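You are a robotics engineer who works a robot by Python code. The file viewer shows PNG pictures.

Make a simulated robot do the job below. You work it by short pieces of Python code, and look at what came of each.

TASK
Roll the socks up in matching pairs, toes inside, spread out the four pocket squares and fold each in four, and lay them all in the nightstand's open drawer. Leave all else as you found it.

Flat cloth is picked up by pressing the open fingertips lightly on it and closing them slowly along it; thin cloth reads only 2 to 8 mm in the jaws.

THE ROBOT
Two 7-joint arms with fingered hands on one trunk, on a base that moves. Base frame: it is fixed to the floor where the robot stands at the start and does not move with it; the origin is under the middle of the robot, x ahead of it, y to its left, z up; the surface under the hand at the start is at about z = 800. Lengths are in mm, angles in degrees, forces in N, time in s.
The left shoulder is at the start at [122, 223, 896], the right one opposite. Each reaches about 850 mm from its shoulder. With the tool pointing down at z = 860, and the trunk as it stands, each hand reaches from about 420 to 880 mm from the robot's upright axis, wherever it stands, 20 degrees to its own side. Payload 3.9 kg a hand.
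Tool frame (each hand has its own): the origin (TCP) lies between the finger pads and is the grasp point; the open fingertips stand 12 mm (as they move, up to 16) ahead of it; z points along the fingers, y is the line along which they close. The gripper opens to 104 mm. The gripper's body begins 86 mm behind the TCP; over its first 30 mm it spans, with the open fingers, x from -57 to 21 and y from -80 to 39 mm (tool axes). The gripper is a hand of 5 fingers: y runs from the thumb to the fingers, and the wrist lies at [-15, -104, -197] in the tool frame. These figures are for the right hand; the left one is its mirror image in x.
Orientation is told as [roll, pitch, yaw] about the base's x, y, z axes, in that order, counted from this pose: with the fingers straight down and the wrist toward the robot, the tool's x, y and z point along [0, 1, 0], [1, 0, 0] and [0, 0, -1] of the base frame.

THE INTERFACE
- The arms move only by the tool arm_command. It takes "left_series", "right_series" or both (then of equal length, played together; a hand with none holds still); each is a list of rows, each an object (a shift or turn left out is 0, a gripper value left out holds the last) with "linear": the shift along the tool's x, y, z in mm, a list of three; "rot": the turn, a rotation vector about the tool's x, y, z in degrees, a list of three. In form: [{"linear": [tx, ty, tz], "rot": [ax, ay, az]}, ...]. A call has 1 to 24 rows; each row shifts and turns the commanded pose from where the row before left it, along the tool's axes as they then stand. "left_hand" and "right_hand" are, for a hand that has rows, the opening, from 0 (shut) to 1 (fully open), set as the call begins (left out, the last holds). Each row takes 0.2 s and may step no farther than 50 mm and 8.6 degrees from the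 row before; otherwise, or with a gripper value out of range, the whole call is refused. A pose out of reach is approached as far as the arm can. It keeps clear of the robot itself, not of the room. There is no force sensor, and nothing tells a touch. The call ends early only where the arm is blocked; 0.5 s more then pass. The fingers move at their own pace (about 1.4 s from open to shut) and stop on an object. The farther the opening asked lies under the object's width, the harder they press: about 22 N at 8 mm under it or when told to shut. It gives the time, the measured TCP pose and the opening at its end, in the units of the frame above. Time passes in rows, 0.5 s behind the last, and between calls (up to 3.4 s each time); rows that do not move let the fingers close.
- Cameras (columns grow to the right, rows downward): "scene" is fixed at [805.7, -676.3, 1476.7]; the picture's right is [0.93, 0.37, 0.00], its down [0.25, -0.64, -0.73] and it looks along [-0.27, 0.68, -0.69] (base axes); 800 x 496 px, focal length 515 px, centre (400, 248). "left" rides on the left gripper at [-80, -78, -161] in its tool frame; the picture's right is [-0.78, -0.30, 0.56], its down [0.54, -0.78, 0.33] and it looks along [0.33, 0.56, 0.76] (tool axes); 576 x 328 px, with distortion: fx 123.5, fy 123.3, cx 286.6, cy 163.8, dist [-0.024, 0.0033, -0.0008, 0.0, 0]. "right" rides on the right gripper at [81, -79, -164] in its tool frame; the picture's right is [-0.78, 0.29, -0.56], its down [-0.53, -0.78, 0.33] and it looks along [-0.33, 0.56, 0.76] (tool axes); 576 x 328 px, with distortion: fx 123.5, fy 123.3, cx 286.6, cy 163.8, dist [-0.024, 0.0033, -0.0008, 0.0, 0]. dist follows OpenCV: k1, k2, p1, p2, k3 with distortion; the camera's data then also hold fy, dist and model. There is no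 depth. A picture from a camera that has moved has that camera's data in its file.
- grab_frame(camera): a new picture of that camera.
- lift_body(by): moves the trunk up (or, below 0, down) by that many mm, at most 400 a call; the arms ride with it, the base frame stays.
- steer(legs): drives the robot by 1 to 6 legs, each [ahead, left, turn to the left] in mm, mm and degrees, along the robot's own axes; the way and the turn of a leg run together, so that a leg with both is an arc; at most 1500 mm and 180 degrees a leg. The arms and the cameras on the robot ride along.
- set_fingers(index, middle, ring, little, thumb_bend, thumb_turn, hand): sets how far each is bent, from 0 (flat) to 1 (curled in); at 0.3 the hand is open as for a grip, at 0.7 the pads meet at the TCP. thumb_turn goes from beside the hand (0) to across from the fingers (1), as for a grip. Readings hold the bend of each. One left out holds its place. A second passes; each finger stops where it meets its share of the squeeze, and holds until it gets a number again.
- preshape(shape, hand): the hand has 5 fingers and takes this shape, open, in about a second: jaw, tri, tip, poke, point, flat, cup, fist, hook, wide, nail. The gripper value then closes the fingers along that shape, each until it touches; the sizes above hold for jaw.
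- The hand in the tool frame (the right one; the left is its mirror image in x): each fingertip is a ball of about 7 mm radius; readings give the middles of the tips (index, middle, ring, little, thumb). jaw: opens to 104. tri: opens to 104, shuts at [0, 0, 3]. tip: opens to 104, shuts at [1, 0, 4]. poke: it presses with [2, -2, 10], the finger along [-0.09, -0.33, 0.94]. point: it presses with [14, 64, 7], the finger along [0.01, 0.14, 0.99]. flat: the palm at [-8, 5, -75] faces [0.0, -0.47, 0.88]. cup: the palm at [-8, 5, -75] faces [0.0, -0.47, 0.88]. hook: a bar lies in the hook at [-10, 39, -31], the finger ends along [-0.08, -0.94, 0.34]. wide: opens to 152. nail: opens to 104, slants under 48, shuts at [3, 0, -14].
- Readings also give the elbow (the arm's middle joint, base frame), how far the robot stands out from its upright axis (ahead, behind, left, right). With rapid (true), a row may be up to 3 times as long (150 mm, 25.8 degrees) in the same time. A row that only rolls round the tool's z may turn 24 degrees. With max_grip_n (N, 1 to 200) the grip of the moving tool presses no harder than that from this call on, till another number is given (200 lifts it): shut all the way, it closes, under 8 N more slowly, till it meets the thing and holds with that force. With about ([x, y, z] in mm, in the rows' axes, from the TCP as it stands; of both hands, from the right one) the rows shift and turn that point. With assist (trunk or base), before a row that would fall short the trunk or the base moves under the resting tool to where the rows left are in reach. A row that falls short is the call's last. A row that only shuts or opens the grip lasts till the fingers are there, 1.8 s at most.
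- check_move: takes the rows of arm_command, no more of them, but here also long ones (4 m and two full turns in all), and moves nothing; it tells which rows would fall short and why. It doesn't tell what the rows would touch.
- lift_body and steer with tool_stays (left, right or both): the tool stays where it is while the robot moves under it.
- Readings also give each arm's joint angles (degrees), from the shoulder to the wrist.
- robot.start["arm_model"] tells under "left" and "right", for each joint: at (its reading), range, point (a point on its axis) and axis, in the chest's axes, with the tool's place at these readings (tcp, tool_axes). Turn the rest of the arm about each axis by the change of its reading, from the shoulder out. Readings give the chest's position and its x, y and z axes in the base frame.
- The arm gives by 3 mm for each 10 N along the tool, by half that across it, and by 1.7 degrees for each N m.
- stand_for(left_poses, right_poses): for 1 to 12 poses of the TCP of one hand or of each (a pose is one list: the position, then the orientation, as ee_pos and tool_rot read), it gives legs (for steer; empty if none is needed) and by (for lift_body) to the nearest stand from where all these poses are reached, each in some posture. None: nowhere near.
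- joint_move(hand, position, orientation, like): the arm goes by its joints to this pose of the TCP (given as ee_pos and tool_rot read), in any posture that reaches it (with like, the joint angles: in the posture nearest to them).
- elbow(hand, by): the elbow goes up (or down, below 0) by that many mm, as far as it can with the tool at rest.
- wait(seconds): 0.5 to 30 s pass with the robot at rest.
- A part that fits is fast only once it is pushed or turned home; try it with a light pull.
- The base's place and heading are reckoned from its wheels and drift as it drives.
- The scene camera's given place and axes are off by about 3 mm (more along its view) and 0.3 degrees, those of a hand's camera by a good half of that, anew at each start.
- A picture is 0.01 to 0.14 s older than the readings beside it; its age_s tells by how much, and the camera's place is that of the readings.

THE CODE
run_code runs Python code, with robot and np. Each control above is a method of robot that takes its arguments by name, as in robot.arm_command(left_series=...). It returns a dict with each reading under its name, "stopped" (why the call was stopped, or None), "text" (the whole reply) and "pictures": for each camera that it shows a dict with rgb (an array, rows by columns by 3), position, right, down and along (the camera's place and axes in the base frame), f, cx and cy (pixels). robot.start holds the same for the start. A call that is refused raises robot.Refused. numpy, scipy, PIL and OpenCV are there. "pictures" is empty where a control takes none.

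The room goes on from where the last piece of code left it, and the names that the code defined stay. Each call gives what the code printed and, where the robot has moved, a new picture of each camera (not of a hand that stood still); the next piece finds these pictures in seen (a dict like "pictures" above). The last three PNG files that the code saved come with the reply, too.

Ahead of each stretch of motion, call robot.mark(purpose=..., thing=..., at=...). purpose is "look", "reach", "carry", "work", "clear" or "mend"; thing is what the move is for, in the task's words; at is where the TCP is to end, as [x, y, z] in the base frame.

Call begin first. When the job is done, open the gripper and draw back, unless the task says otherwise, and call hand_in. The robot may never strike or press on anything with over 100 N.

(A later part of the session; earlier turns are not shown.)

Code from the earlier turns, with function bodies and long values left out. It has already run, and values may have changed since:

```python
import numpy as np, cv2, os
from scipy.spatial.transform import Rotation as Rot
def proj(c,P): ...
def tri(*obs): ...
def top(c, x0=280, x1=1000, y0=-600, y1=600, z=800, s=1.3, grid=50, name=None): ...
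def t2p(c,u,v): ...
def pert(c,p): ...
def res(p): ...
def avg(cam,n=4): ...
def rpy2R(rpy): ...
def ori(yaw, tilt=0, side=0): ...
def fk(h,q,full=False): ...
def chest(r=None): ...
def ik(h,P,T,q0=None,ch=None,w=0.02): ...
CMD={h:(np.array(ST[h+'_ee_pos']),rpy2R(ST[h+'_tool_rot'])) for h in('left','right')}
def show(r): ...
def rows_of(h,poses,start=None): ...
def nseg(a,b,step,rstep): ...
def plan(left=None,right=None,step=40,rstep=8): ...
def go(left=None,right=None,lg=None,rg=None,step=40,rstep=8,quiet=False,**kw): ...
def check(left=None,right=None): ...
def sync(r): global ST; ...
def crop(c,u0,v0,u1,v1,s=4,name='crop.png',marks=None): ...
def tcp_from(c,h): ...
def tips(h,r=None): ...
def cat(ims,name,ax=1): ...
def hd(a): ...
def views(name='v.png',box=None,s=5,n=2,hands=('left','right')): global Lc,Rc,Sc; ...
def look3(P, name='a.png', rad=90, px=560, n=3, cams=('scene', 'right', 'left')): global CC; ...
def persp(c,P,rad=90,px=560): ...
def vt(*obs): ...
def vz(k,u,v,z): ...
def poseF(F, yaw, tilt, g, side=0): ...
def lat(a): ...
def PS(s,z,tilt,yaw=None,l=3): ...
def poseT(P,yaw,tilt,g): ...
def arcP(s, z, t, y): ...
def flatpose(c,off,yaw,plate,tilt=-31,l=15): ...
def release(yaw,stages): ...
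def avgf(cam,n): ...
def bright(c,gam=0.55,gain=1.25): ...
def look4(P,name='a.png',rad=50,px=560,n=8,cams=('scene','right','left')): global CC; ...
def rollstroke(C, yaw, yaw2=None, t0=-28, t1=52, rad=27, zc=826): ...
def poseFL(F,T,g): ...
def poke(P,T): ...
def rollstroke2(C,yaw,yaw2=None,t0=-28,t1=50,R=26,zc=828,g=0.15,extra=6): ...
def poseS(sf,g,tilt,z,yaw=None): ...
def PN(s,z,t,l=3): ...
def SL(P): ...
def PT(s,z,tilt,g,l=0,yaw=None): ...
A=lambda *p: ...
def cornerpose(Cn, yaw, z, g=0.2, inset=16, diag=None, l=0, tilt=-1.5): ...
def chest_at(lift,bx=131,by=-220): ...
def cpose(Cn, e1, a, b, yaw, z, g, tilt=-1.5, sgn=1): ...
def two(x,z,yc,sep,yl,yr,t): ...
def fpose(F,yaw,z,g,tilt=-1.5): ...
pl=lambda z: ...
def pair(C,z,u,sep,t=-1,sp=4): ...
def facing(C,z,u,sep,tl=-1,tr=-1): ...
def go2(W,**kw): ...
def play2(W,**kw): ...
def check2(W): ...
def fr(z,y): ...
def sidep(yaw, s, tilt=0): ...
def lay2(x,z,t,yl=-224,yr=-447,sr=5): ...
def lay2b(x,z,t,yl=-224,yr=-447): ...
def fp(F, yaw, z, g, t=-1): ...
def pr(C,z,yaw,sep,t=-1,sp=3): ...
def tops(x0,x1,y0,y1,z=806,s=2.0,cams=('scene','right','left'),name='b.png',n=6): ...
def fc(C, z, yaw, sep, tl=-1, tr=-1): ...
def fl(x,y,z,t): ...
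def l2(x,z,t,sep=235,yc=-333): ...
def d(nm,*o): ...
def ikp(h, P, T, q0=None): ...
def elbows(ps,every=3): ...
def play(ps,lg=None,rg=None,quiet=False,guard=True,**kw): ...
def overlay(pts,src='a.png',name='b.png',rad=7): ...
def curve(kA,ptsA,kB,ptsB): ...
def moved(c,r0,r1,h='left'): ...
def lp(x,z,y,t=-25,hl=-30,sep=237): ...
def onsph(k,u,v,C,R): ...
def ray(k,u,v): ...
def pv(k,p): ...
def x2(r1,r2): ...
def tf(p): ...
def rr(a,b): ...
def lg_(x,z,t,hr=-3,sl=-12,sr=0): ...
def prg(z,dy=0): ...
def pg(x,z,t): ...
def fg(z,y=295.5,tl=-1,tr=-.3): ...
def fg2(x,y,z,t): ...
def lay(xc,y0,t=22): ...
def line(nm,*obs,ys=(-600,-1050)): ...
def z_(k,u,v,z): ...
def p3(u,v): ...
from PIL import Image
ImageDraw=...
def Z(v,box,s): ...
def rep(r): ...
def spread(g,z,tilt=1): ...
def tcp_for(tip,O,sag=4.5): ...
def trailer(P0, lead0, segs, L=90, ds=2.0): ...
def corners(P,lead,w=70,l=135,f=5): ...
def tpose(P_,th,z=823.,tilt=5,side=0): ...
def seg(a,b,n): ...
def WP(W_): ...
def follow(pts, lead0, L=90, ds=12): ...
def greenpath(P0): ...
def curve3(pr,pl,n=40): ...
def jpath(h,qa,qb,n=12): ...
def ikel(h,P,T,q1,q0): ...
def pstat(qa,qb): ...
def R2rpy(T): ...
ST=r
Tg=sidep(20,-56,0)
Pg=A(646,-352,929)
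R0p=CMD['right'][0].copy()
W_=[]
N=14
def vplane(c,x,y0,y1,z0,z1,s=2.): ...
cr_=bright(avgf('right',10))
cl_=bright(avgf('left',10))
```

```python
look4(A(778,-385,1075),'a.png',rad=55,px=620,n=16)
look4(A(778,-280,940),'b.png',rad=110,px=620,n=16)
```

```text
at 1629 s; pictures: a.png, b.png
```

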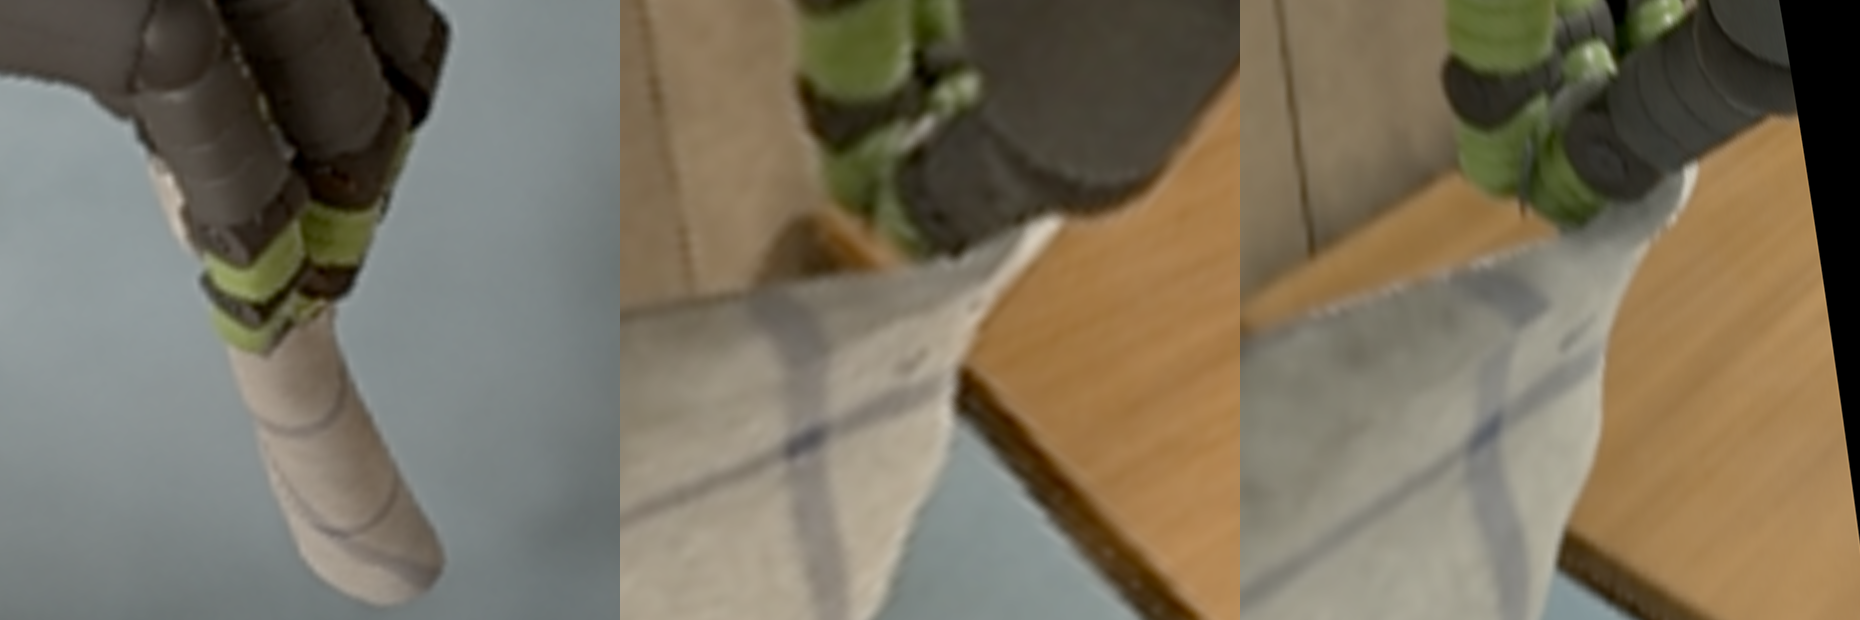

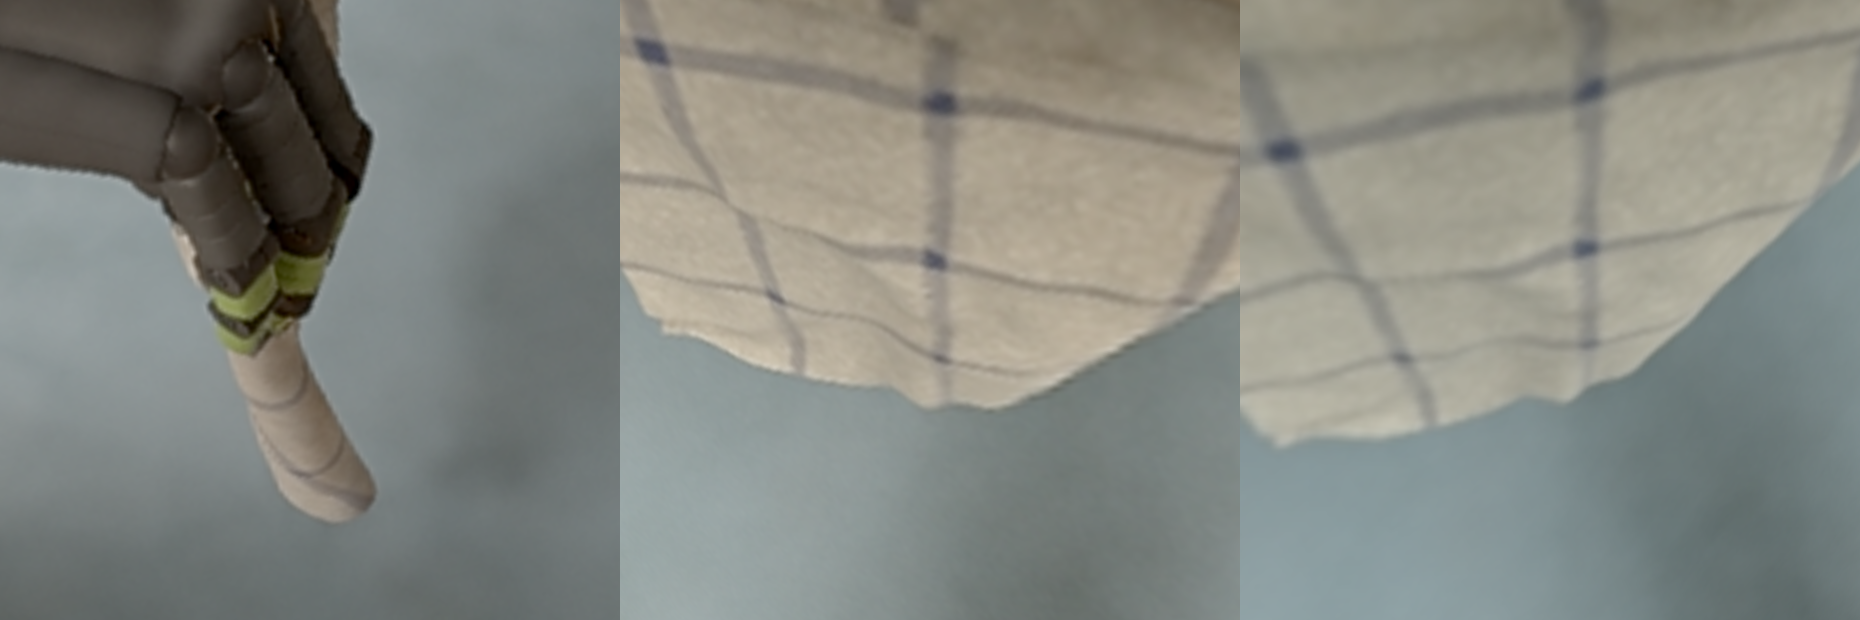

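```python
Lc0,Rc0=CMD['left'],CMD['right']
offs=[(-20,0,25),(-110,0,50),(0,0,10),(-110,0,50),(0,0,10),(-110,0,50),(-40,0,15),(-40,0,10)]
W_=[((Lc0[0]+A(*o)+A(0,4,0),Lc0[1]),(Rc0[0]+A(*o),Rc0[1])) for o in offs]
if check2(W_):
    robot.mark(purpose='work',thing='grey pocket square: shake it out',at=W_[-1][1][0].round().tolist())
    play2(W_,guard=False,rapid=True,max_grip_n=7)
    print(ST['left_elbow'],ST['right_elbow'])
```

```text
every row is in reach
left fingertips at the last pose, as now bent (base frame): [[743.0, -165.0, 1119.0], [743.0, -147.0, 1118.0], [739.0, -131.0, 1121.0], [736.0, -115.0, 1134.0], [734.0, -157.0, 1115.0]]
right fingertips at the last pose, as now bent (base frame): [[743.0, -379.0, 1115.0], [740.0, -396.0, 1114.0], [739.0, -412.0, 1118.0], [736.0, -427.0, 1130.0], [735.0, -384.0, 1113.0]]
t 1630.8 stopped None
left [737.9, -158.9, 1124.6] [0.1, -21.9, -0.3] w 0.0 err [-2.1 -0.9  2.6] bend [0.7, 0.71, 0.72, 0.72, 0.7, 1.0] q [113, 30, -82, 98, 52, -82, 67]
right [738.0, -383.1, 1119.9] [0.4, -22.2, -0.1] w 0.0 err [-2.  -2.1 -2.1] bend [0.7, 0.72, 0.72, 0.72, 0.7, 1.0] q [112, 38, -82, 100, 54, -77, 64]
[453.0, 126.0, 1188.0] [424.0, -654.0, 1179.0]
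at 1631 s; pictures: scene, right, left
```

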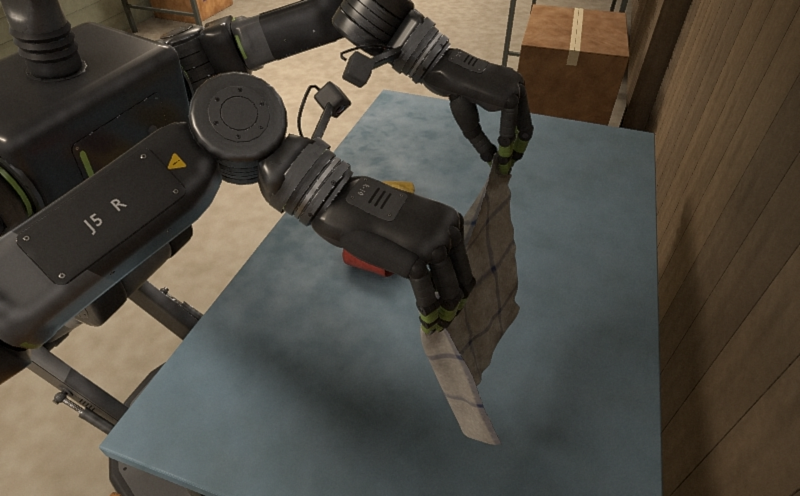

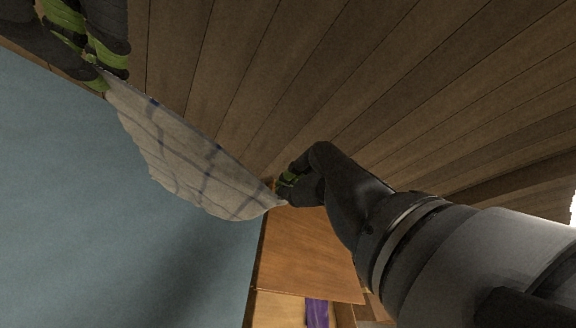

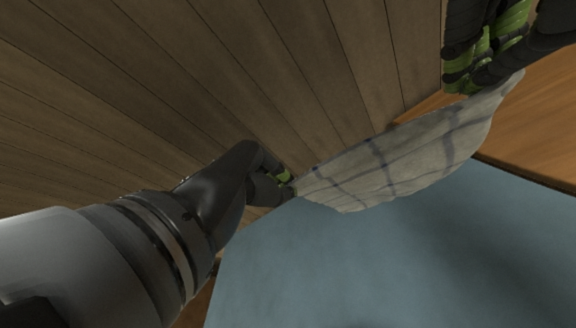

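```python
for _ in range(8): robot.grab_frame(camera='scene')
look4(A(740,-300,985),'b.png',rad=190,px=900,n=4,cams=('scene',))
cr_=bright(avgf('right',6));cl_=bright(avgf('left',6))
cat([vplane(cr_,736,-460,-110,800,1150,2.4),vplane(cl_,736,-460,-110,800,1150,2.4)],'a.png')
import linecache
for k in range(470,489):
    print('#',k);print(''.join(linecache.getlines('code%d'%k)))
```

```text
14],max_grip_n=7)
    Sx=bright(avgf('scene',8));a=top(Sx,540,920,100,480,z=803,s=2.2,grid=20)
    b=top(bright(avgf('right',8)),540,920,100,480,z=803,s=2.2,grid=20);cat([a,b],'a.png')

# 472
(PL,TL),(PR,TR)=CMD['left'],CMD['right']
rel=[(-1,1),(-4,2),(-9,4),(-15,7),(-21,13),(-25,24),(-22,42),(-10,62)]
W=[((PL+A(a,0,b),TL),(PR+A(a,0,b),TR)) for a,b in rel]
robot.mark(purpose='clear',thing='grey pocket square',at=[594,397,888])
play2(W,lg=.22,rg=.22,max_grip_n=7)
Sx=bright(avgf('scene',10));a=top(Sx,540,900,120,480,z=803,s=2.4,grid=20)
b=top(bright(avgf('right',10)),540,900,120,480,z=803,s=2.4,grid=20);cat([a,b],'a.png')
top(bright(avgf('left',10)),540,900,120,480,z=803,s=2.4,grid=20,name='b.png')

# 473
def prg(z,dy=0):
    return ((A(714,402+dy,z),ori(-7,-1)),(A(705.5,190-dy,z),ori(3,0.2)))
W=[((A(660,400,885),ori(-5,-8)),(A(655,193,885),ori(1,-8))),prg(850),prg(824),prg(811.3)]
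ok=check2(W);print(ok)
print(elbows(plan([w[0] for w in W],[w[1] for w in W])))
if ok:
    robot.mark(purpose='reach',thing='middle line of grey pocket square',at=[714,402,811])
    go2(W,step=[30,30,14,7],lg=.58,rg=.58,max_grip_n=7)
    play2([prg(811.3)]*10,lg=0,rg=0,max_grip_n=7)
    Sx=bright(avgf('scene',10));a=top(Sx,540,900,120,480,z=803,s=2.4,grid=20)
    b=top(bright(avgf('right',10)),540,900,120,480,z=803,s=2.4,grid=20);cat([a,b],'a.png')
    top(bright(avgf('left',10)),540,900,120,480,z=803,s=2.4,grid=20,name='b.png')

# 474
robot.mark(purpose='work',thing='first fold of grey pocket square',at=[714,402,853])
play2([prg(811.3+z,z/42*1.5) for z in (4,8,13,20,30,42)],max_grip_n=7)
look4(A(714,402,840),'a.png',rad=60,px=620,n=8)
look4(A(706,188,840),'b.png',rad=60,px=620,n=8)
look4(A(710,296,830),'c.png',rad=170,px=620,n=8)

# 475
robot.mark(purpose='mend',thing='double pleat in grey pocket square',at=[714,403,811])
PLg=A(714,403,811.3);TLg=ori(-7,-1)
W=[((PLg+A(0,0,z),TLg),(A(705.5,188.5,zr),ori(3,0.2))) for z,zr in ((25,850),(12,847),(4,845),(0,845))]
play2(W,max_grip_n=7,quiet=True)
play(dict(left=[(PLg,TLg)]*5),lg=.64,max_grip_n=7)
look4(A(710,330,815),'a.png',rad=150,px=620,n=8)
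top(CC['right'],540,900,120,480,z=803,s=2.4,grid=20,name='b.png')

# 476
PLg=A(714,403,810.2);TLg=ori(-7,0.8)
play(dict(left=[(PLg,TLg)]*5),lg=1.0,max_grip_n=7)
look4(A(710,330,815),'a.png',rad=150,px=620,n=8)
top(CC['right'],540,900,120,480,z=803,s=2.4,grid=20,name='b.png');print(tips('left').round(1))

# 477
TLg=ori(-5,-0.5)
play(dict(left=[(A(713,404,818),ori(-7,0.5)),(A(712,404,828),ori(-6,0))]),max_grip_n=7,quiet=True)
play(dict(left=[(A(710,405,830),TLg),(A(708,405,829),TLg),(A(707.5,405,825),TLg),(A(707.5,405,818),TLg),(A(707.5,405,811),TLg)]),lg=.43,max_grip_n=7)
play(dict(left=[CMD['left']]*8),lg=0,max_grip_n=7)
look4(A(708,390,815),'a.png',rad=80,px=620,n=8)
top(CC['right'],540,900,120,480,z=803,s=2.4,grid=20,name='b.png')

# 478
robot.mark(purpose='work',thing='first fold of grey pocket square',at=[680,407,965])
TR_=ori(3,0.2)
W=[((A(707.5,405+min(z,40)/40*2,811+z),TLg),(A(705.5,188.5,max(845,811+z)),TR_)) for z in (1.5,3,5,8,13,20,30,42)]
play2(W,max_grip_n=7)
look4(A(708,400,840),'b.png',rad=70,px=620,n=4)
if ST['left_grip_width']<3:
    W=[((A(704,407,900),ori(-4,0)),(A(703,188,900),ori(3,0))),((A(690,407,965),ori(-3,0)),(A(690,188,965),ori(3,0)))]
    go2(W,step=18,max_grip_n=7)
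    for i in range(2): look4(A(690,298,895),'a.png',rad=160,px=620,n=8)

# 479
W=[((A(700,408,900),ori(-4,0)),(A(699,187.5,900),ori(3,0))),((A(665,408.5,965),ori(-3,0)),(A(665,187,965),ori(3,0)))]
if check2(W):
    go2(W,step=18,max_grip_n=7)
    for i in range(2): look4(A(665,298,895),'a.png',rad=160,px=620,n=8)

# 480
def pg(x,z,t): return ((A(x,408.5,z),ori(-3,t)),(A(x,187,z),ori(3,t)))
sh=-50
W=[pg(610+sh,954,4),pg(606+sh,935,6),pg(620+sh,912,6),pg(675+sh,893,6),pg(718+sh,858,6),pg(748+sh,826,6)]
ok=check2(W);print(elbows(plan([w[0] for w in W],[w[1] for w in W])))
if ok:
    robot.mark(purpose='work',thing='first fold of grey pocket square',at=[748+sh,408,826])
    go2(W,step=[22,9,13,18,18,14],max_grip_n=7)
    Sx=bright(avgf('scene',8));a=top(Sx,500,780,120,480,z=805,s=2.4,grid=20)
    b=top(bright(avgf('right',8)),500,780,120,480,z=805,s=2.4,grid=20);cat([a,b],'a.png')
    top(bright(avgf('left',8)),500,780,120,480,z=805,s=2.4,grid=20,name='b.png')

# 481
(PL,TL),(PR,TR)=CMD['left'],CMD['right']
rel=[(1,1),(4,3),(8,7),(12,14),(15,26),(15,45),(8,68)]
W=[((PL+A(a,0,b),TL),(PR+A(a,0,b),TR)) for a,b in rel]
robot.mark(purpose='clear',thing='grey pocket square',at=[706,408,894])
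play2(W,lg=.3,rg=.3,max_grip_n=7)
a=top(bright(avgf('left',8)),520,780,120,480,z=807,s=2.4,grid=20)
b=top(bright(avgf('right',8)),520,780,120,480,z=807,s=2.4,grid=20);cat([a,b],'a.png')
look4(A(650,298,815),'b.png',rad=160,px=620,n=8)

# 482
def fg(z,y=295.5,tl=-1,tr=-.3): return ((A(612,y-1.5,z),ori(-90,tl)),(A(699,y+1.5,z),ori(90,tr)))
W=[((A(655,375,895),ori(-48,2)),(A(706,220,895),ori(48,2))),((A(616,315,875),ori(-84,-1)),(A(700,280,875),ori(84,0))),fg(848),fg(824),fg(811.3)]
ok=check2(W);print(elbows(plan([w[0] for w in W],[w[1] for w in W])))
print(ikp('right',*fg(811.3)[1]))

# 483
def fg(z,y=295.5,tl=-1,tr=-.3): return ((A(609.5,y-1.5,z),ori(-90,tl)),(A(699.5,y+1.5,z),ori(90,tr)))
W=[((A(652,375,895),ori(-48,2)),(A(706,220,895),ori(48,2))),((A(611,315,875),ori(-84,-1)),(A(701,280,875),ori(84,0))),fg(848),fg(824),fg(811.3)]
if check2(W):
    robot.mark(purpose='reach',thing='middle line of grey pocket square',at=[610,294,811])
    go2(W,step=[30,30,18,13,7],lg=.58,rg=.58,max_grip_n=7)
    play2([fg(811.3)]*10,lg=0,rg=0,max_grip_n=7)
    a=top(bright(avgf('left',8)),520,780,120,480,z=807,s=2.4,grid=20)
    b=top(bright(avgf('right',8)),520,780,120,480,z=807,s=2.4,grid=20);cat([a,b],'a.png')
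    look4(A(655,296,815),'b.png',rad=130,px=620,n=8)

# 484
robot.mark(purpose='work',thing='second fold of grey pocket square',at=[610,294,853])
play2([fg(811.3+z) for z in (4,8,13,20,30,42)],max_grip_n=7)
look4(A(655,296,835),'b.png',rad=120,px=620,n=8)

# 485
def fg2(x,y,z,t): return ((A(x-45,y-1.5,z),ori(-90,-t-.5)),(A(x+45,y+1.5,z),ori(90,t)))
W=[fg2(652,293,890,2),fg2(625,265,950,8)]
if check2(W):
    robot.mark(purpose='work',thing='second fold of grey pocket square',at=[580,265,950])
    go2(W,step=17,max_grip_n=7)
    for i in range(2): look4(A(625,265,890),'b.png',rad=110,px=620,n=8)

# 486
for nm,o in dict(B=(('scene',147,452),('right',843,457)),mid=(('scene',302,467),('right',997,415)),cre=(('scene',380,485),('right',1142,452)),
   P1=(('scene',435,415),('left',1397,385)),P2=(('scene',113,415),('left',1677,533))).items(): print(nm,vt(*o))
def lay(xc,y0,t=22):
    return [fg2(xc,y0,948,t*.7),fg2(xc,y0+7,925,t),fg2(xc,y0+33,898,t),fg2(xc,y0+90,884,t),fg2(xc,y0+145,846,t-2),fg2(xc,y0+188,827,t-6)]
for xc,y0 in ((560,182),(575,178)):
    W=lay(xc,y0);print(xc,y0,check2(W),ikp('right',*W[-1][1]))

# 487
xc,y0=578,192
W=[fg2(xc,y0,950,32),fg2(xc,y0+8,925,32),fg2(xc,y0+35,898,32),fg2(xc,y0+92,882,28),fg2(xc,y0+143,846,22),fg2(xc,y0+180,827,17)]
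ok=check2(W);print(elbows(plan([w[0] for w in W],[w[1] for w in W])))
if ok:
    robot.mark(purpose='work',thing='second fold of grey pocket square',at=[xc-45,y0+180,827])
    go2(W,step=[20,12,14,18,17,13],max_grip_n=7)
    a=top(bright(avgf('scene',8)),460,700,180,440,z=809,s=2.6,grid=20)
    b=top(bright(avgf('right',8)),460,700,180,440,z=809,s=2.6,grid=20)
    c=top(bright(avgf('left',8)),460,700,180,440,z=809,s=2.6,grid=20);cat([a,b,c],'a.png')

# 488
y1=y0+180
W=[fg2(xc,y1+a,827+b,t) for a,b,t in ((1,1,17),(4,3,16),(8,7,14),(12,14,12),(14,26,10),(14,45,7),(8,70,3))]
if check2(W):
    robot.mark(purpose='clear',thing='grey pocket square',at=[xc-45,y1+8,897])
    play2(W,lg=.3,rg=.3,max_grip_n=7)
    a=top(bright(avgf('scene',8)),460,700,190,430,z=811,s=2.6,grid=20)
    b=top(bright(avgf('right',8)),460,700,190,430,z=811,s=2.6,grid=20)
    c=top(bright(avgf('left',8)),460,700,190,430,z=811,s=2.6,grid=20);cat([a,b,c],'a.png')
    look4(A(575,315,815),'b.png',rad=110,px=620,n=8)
at 1635 s; pictures: b.png, a.png
```

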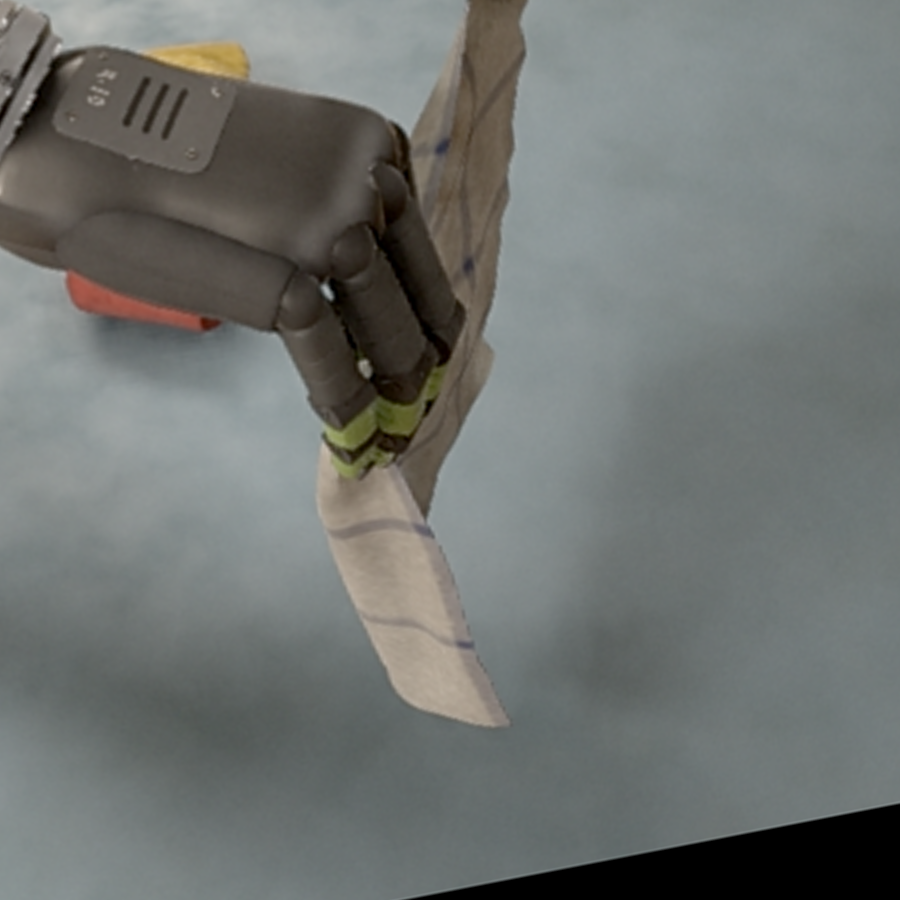

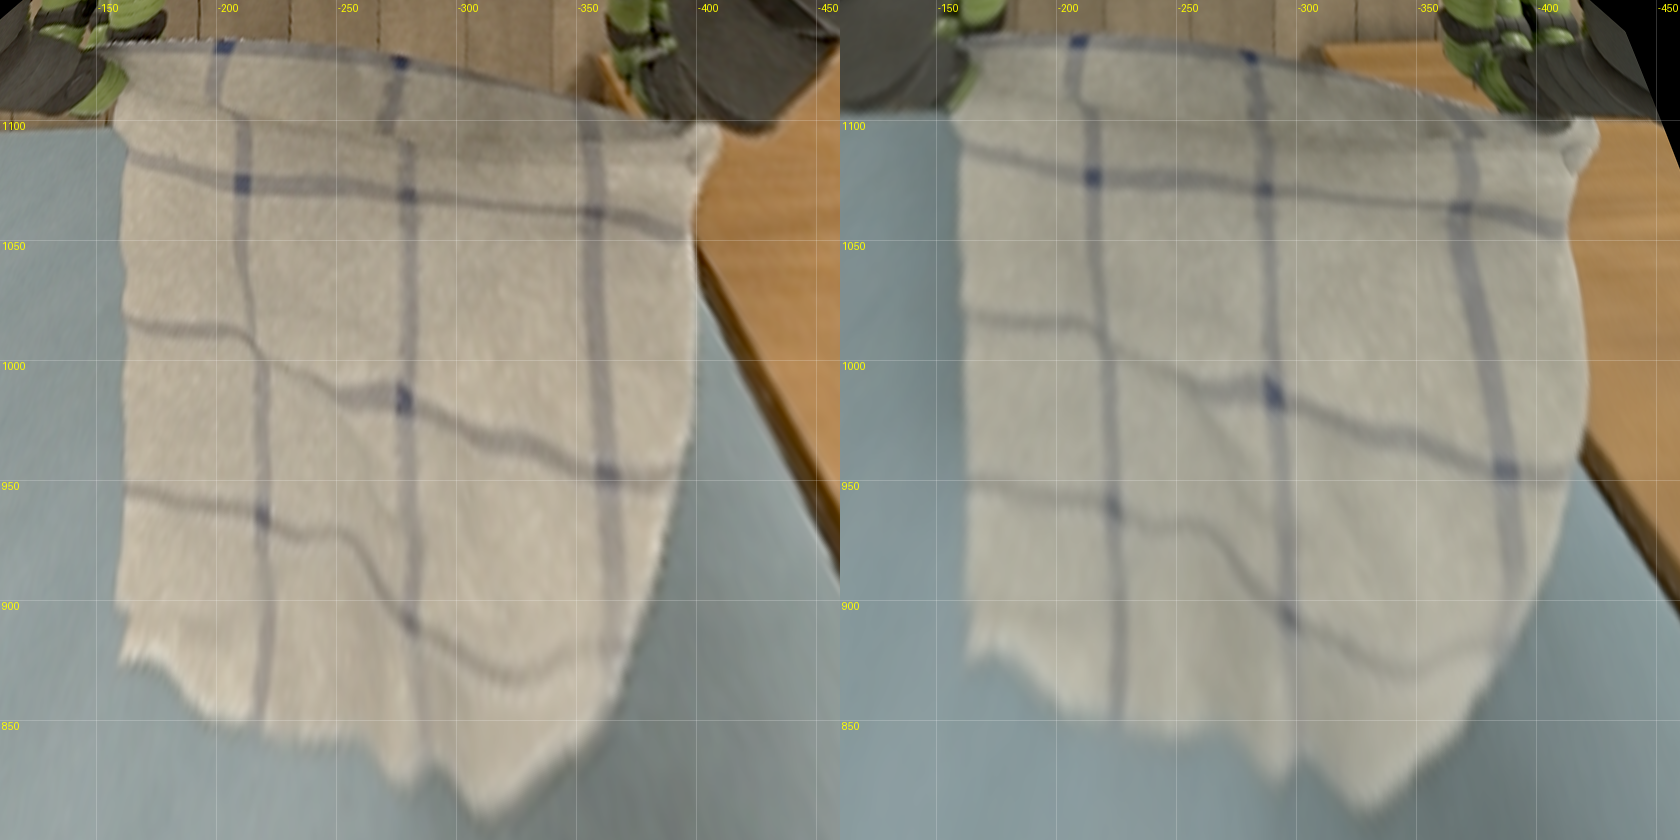

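```python
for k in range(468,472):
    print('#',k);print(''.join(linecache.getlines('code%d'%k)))
look4(A(745,-350,900),'a.png',rad=120,px=620,n=8)
```

```text
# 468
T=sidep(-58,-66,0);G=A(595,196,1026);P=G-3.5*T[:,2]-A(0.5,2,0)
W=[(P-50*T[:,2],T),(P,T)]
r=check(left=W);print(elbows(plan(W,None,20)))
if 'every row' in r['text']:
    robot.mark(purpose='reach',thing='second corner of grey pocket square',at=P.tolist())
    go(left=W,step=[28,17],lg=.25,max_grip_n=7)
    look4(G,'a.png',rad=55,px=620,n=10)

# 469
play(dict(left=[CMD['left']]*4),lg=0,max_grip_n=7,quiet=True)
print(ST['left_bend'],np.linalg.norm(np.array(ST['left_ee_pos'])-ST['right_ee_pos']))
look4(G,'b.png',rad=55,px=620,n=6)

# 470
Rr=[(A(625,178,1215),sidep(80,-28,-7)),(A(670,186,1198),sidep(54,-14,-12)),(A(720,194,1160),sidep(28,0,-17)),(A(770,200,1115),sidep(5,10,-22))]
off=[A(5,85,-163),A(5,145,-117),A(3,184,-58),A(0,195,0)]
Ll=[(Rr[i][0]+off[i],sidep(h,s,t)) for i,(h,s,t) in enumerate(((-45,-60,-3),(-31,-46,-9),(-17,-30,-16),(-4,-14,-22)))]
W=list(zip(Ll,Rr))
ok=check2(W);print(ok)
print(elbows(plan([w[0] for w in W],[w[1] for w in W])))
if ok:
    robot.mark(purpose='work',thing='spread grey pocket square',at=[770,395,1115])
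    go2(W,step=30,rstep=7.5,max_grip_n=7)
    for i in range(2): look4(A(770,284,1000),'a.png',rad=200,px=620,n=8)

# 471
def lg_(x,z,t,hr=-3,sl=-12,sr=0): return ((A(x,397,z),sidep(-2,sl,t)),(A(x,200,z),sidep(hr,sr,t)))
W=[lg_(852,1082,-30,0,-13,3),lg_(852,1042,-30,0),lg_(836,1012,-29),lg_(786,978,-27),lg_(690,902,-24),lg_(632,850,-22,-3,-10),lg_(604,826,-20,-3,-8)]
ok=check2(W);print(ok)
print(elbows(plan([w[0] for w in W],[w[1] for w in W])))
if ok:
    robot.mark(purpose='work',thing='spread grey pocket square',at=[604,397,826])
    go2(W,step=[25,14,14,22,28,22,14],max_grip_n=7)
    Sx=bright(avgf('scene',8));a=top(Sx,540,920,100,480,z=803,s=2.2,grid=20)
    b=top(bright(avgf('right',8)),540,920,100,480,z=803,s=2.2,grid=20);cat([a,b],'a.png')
at 1635 s; pictures: a.png
```

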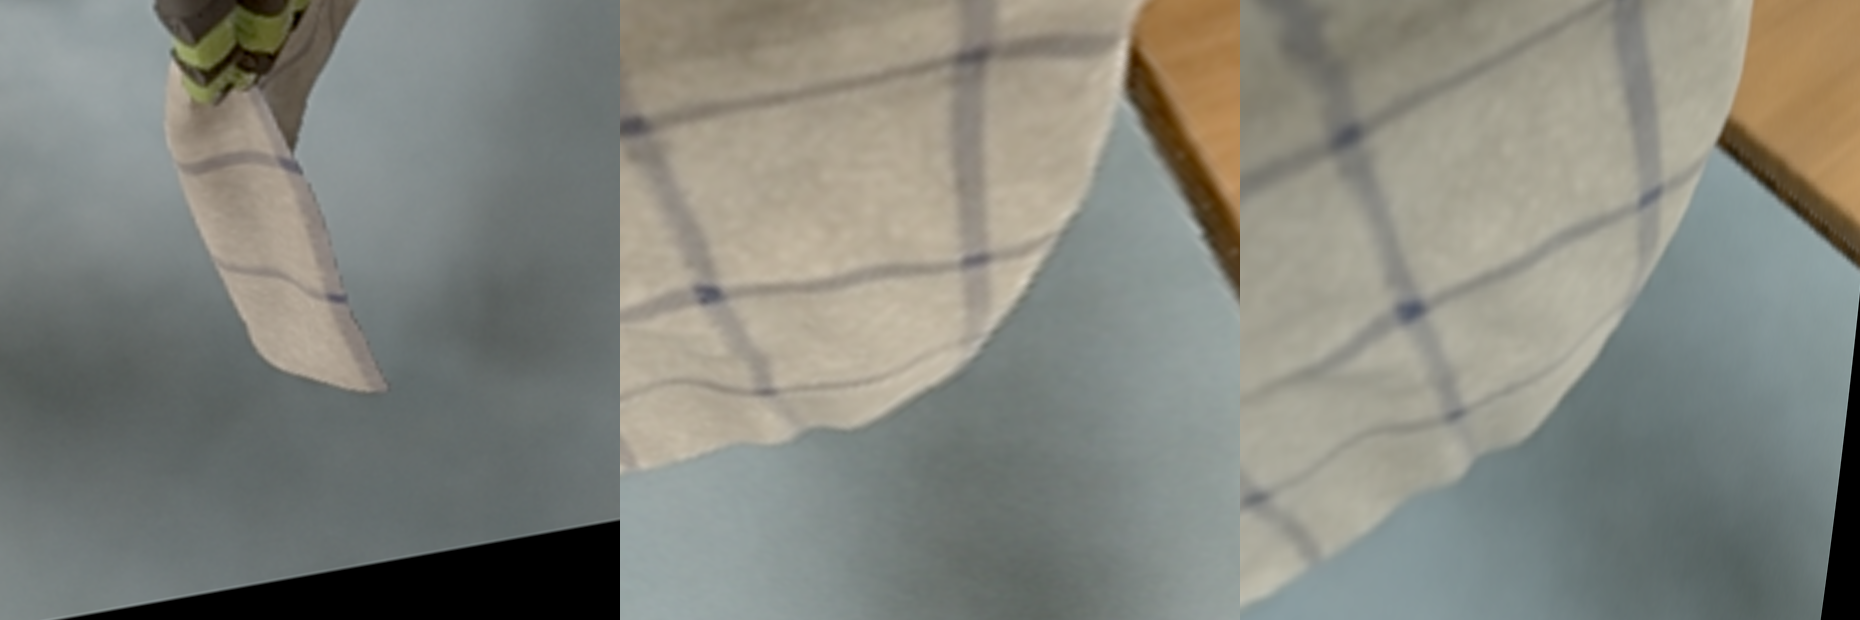

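```python
def oy(yaw,t,s=0): return Rot.from_euler('y',t,degrees=True).as_matrix()@Rot.from_euler('x',s,degrees=True).as_matrix()@ori(yaw)
def lw(x,z,t,ry,ly,yR,yL,dx=0): return ((A(x,yL,z),oy(ly,t,-8)),(A(x+dx,yR,z),oy(ry,t)))
W_=[lw(848,1100,-31,-8,-2,-412,-188),lw(846,1052,-30,-14,-5,-411,-186),lw(828,1015,-29,-22,-8,-406,-181,3),lw(780,978,-27,-33,-13,-402,-176,6),lw(685,902,-23,-50,-20,-401,-174,10),lw(628,850,-19,-62,-25,-401,-173,12),lw(600,826,-15,-70,-27,-401,-172,14)]
ok=check2(W_);print(ok)
print(elbows(plan([w[0] for w in W_],[w[1] for w in W_])))
if ok:
    robot.mark(purpose='work',thing='grey pocket square: spread it out on the table',at=[614,-401,826])
    go2(W_,step=[25,14,14,22,28,22,14],max_grip_n=7)
    Sx=bright(avgf('scene',8));a=top(Sx,540,920,-480,-100,z=803,s=2.2,grid=20)
    b=top(bright(avgf('right',8)),540,920,-480,-100,z=803,s=2.2,grid=20);cat([a,b],'a.png')
    top(bright(avgf('left',8)),540,920,-480,-100,z=803,s=2.2,grid=20,name='b.png')
```

```text
every row is in reach
left fingertips at the last pose, as now bent (base frame): [[599.0, -180.0, 823.0], [607.0, -163.0, 822.0], [612.0, -148.0, 825.0], [618.0, -133.0, 838.0], [595.0, -168.0, 820.0]]
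right fingertips at the last pose, as now bent (base frame): [[620.0, -404.0, 821.0], [603.0, -406.0, 816.0], [588.0, -413.0, 816.0], [572.0, -419.0, 824.0], [613.0, -397.0, 820.0]]
True
{'left': array([[ 458.,  118., 1183.],
       [ 477.,   95., 1128.],
       [ 469.,  117., 1085.],
       [ 443.,  158., 1050.],
       [ 415.,  184., 1017.],
       [ 384.,  202.,  985.],
       [ 376.,  204.,  974.]]), 'right': array([[ 430., -644., 1176.],
       [ 452., -623., 1133.],
       [ 457., -616., 1109.],
       [ 455., -617., 1135.],
       [ 459., -606., 1146.],
       [ 470., -588., 1125.],
       [ 471., -585., 1120.]])}
t 1642.1 stopped None
left [600.2, -172.2, 826.6] [-0.2, -16.8, -28.1] w 0.0 err [ 0.2 -0.2  0.6] bend [0.7, 0.71, 0.72, 0.72, 0.7, 1.0] q [80, 48, -96, 126, 20, -55, 73]
right [612.0, -402.8, 822.7] [13.8, -4.8, -70.6] w 0.0 err [-2.  -1.8 -3.3] bend [0.69, 0.72, 0.72, 0.72, 0.7, 1.0] q [84, 28, -95, 111, 46, -115, 152]
at 1646 s; pictures: scene, right, left, a.png, b.png
```

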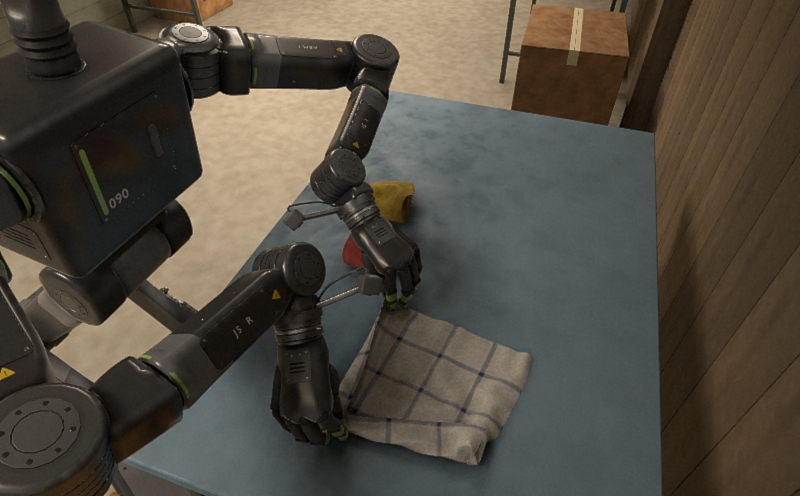

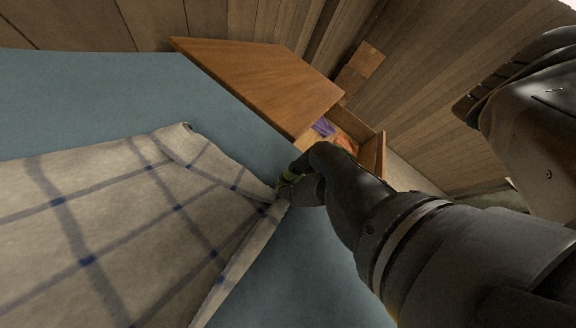

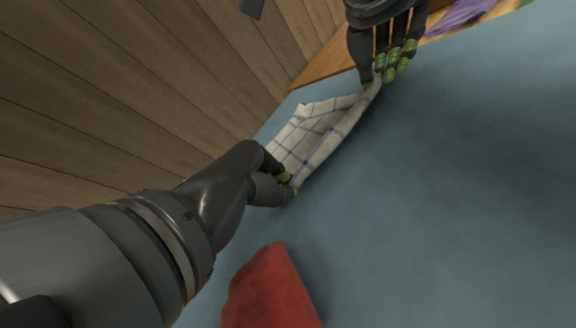

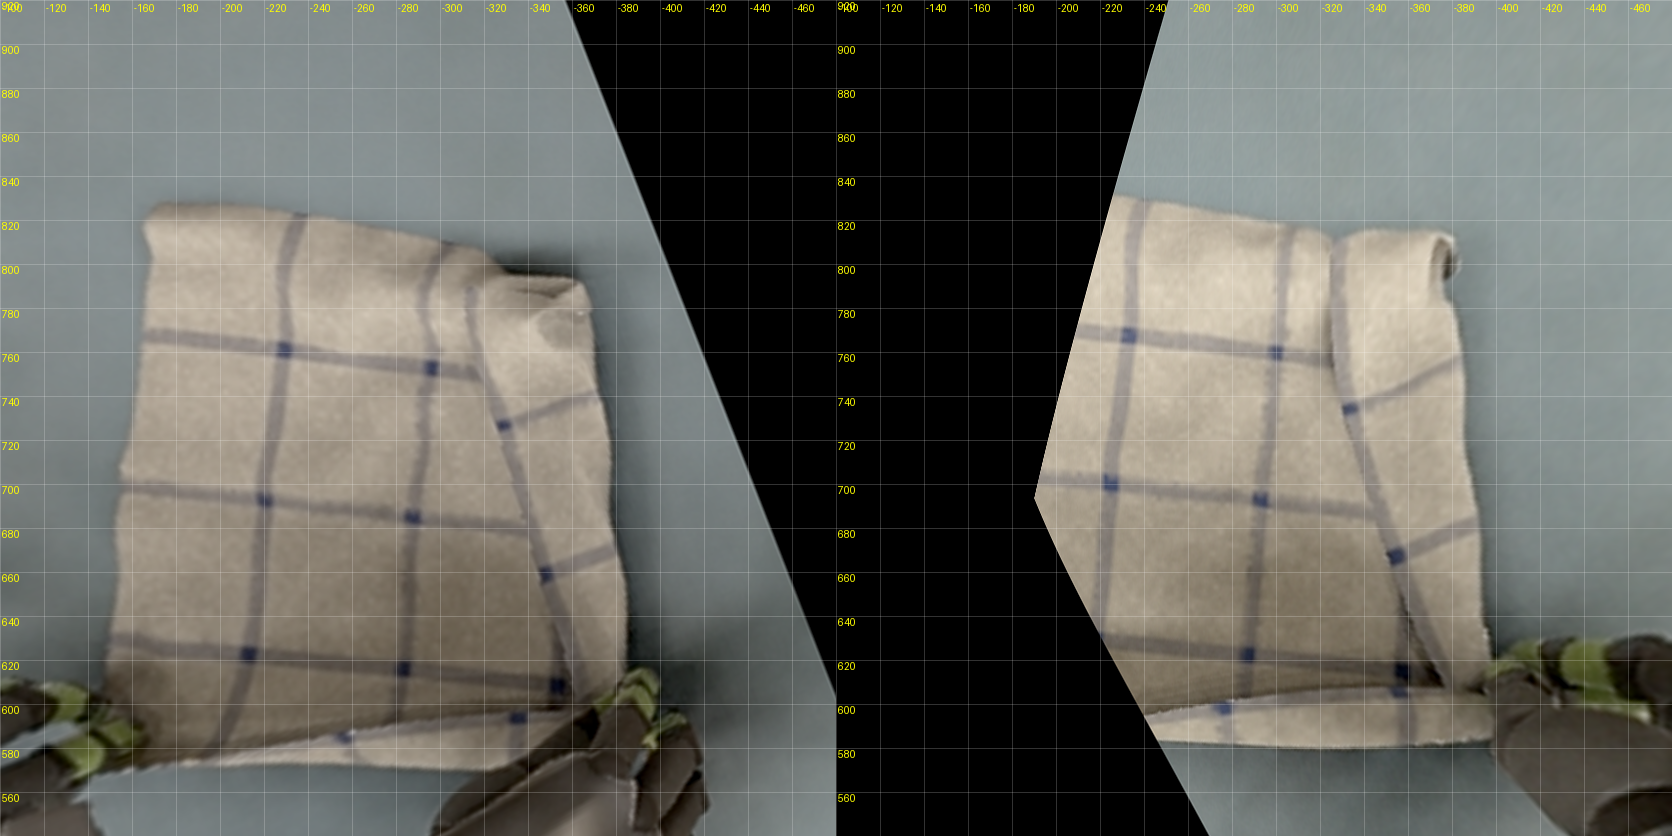

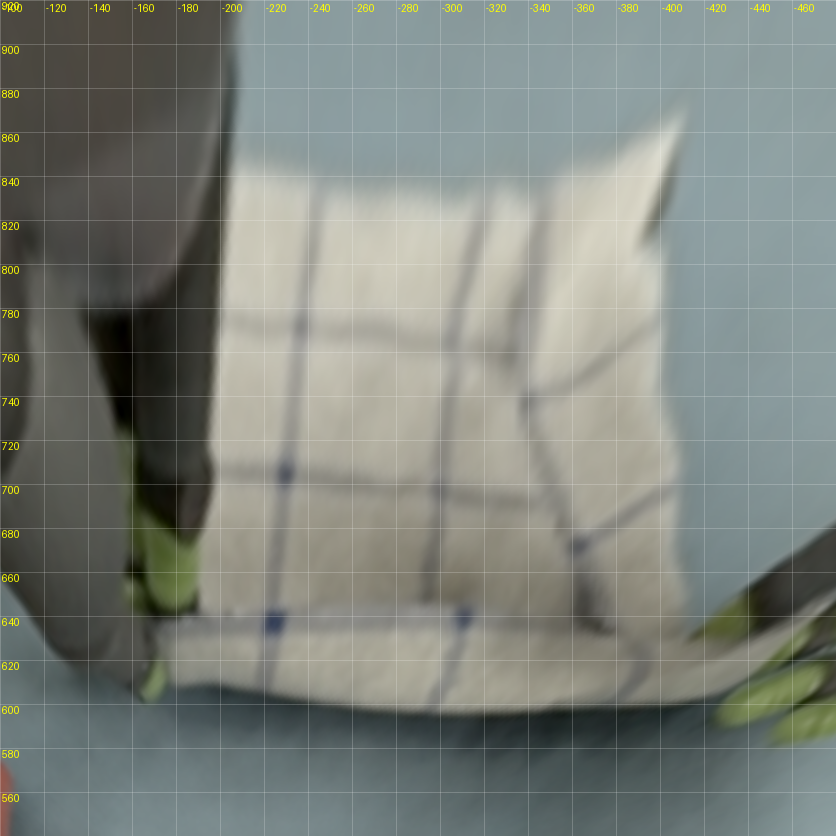

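```python
def lw2(x,z,t,ry,ly,yR,yL,dx=0,dz=0): return ((A(x,yL,z),oy(ly,t,-8)),(A(x+dx,yR,z+dz),oy(ry,t*.3)))
W_=[lw2(570,828,-12,-68,-27,-412,-178,10,4),lw2(540,828,-8,-62,-27,-424,-186,6,5),lw2(520,826,-5,-58,-27,-432,-192,4,3)]
ok=check2(W_);print(ok)
print(elbows(plan([w[0] for w in W_],[w[1] for w in W_])))
if ok:
    robot.mark(purpose='work',thing='grey pocket square: spread it out on the table',at=[524,-432,829])
    go2(W_,step=14,max_grip_n=7)
    Sx=bright(avgf('scene',8));a=top(Sx,470,850,-490,-110,z=803,s=2.2,grid=20)
    b=top(bright(avgf('right',8)),470,850,-490,-110,z=803,s=2.2,grid=20);cat([a,b],'a.png')
```

```text
every row is in reach
left fingertips at the last pose, as now bent (base frame): [[518.0, -199.0, 823.0], [526.0, -184.0, 821.0], [532.0, -168.0, 823.0], [540.0, -153.0, 835.0], [514.0, -188.0, 822.0]]
right fingertips at the last pose, as now bent (base frame): [[530.0, -434.0, 821.0], [512.0, -438.0, 822.0], [500.0, -448.0, 825.0], [487.0, -457.0, 837.0], [522.0, -428.0, 823.0]]
True
{'left': array([[ 387.,  207., 1001.],
       [ 392.,  197.,  993.]]), 'right': array([[ 468., -587., 1139.],
       [ 447., -626., 1152.]])}
t 1651.4 stopped None
left [518.9, -193.8, 827.2] [-4.7, -8.0, -27.0] w 0.0 err [-1.1 -1.8  1.2] bend [0.7, 0.71, 0.72, 0.72, 0.7, 1.0] q [80, 45, -96, 136, 28, -67, 77]
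right [522.0, -432.1, 825.9] [1.6, -0.4, -58.0] w 0.0 err [-2.  -0.1 -3.1] bend [0.69, 0.72, 0.72, 0.72, 0.7, 1.0] q [96, 36, -107, 128, 60, -109, 150]
at 1651 s; pictures: scene, right, left, a.png
```

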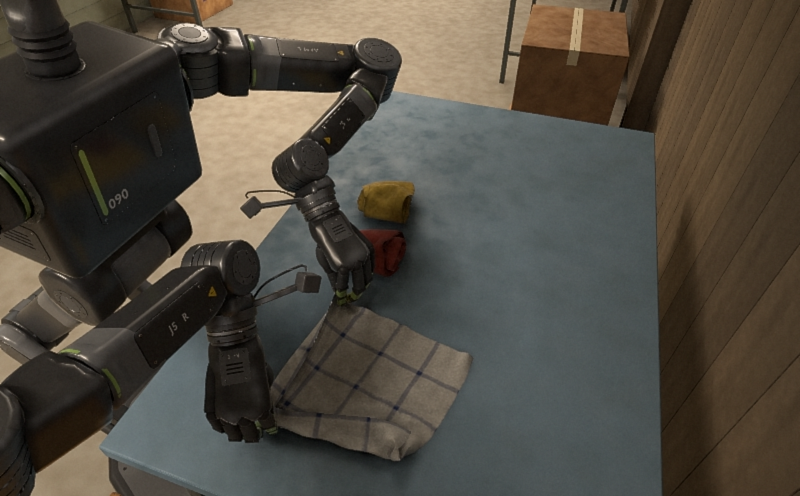

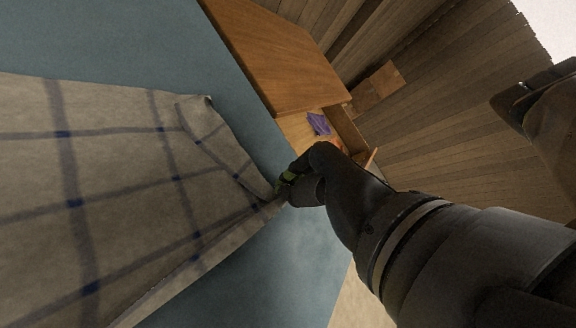

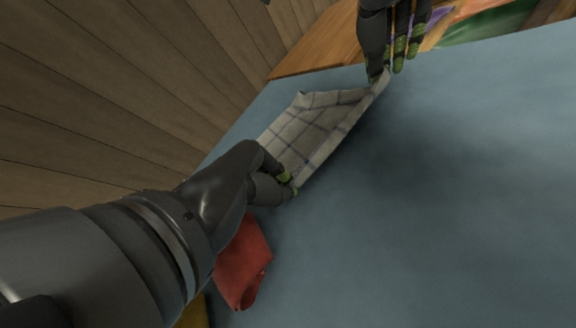

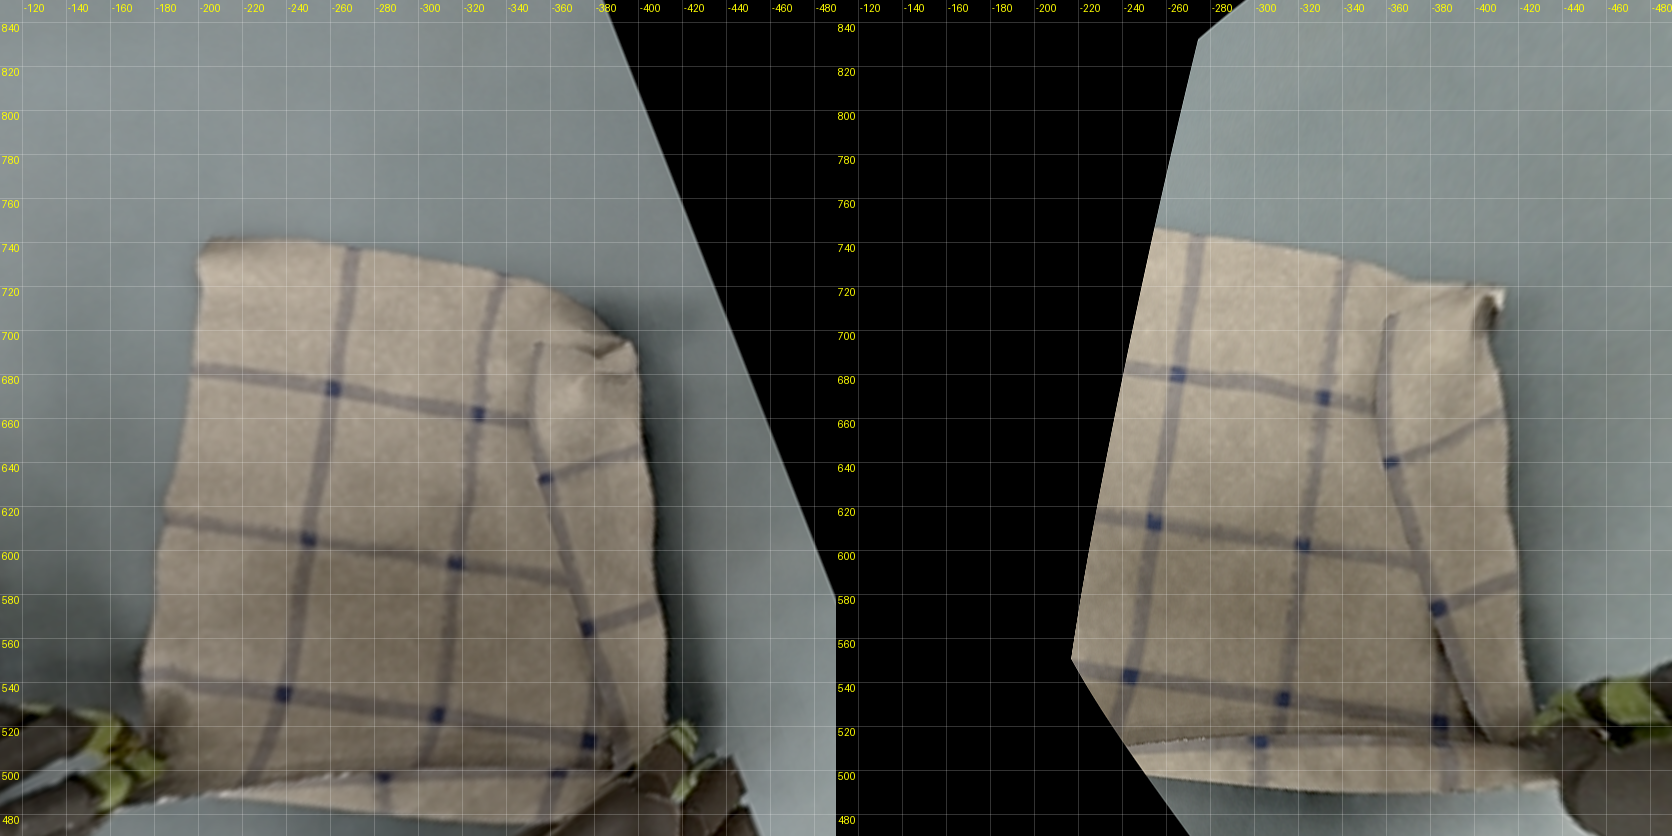

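```python
n_=0
for k in range(200,620):
    src=''.join(linecache.getlines('code%d'%k))
    if 'robot.mark' in src and any(w in src.lower() for w in ('stroke','smooth','flap','sweep','brush')):
        print('#',k);print(src[:900]);n_+=1
print(n_)
```

```text
# 618
n_=0
for k in range(200,620):
    src=''.join(linecache.getlines('code%d'%k))
    if 'robot.mark' in src and any(w in src.lower() for w in ('stroke','smooth','flap','sweep','brush')):
        print('#',k);print(src[:900]);n_+=1
print(n_)

1
at 1651 s; pictures: none, as the robot has not moved
```

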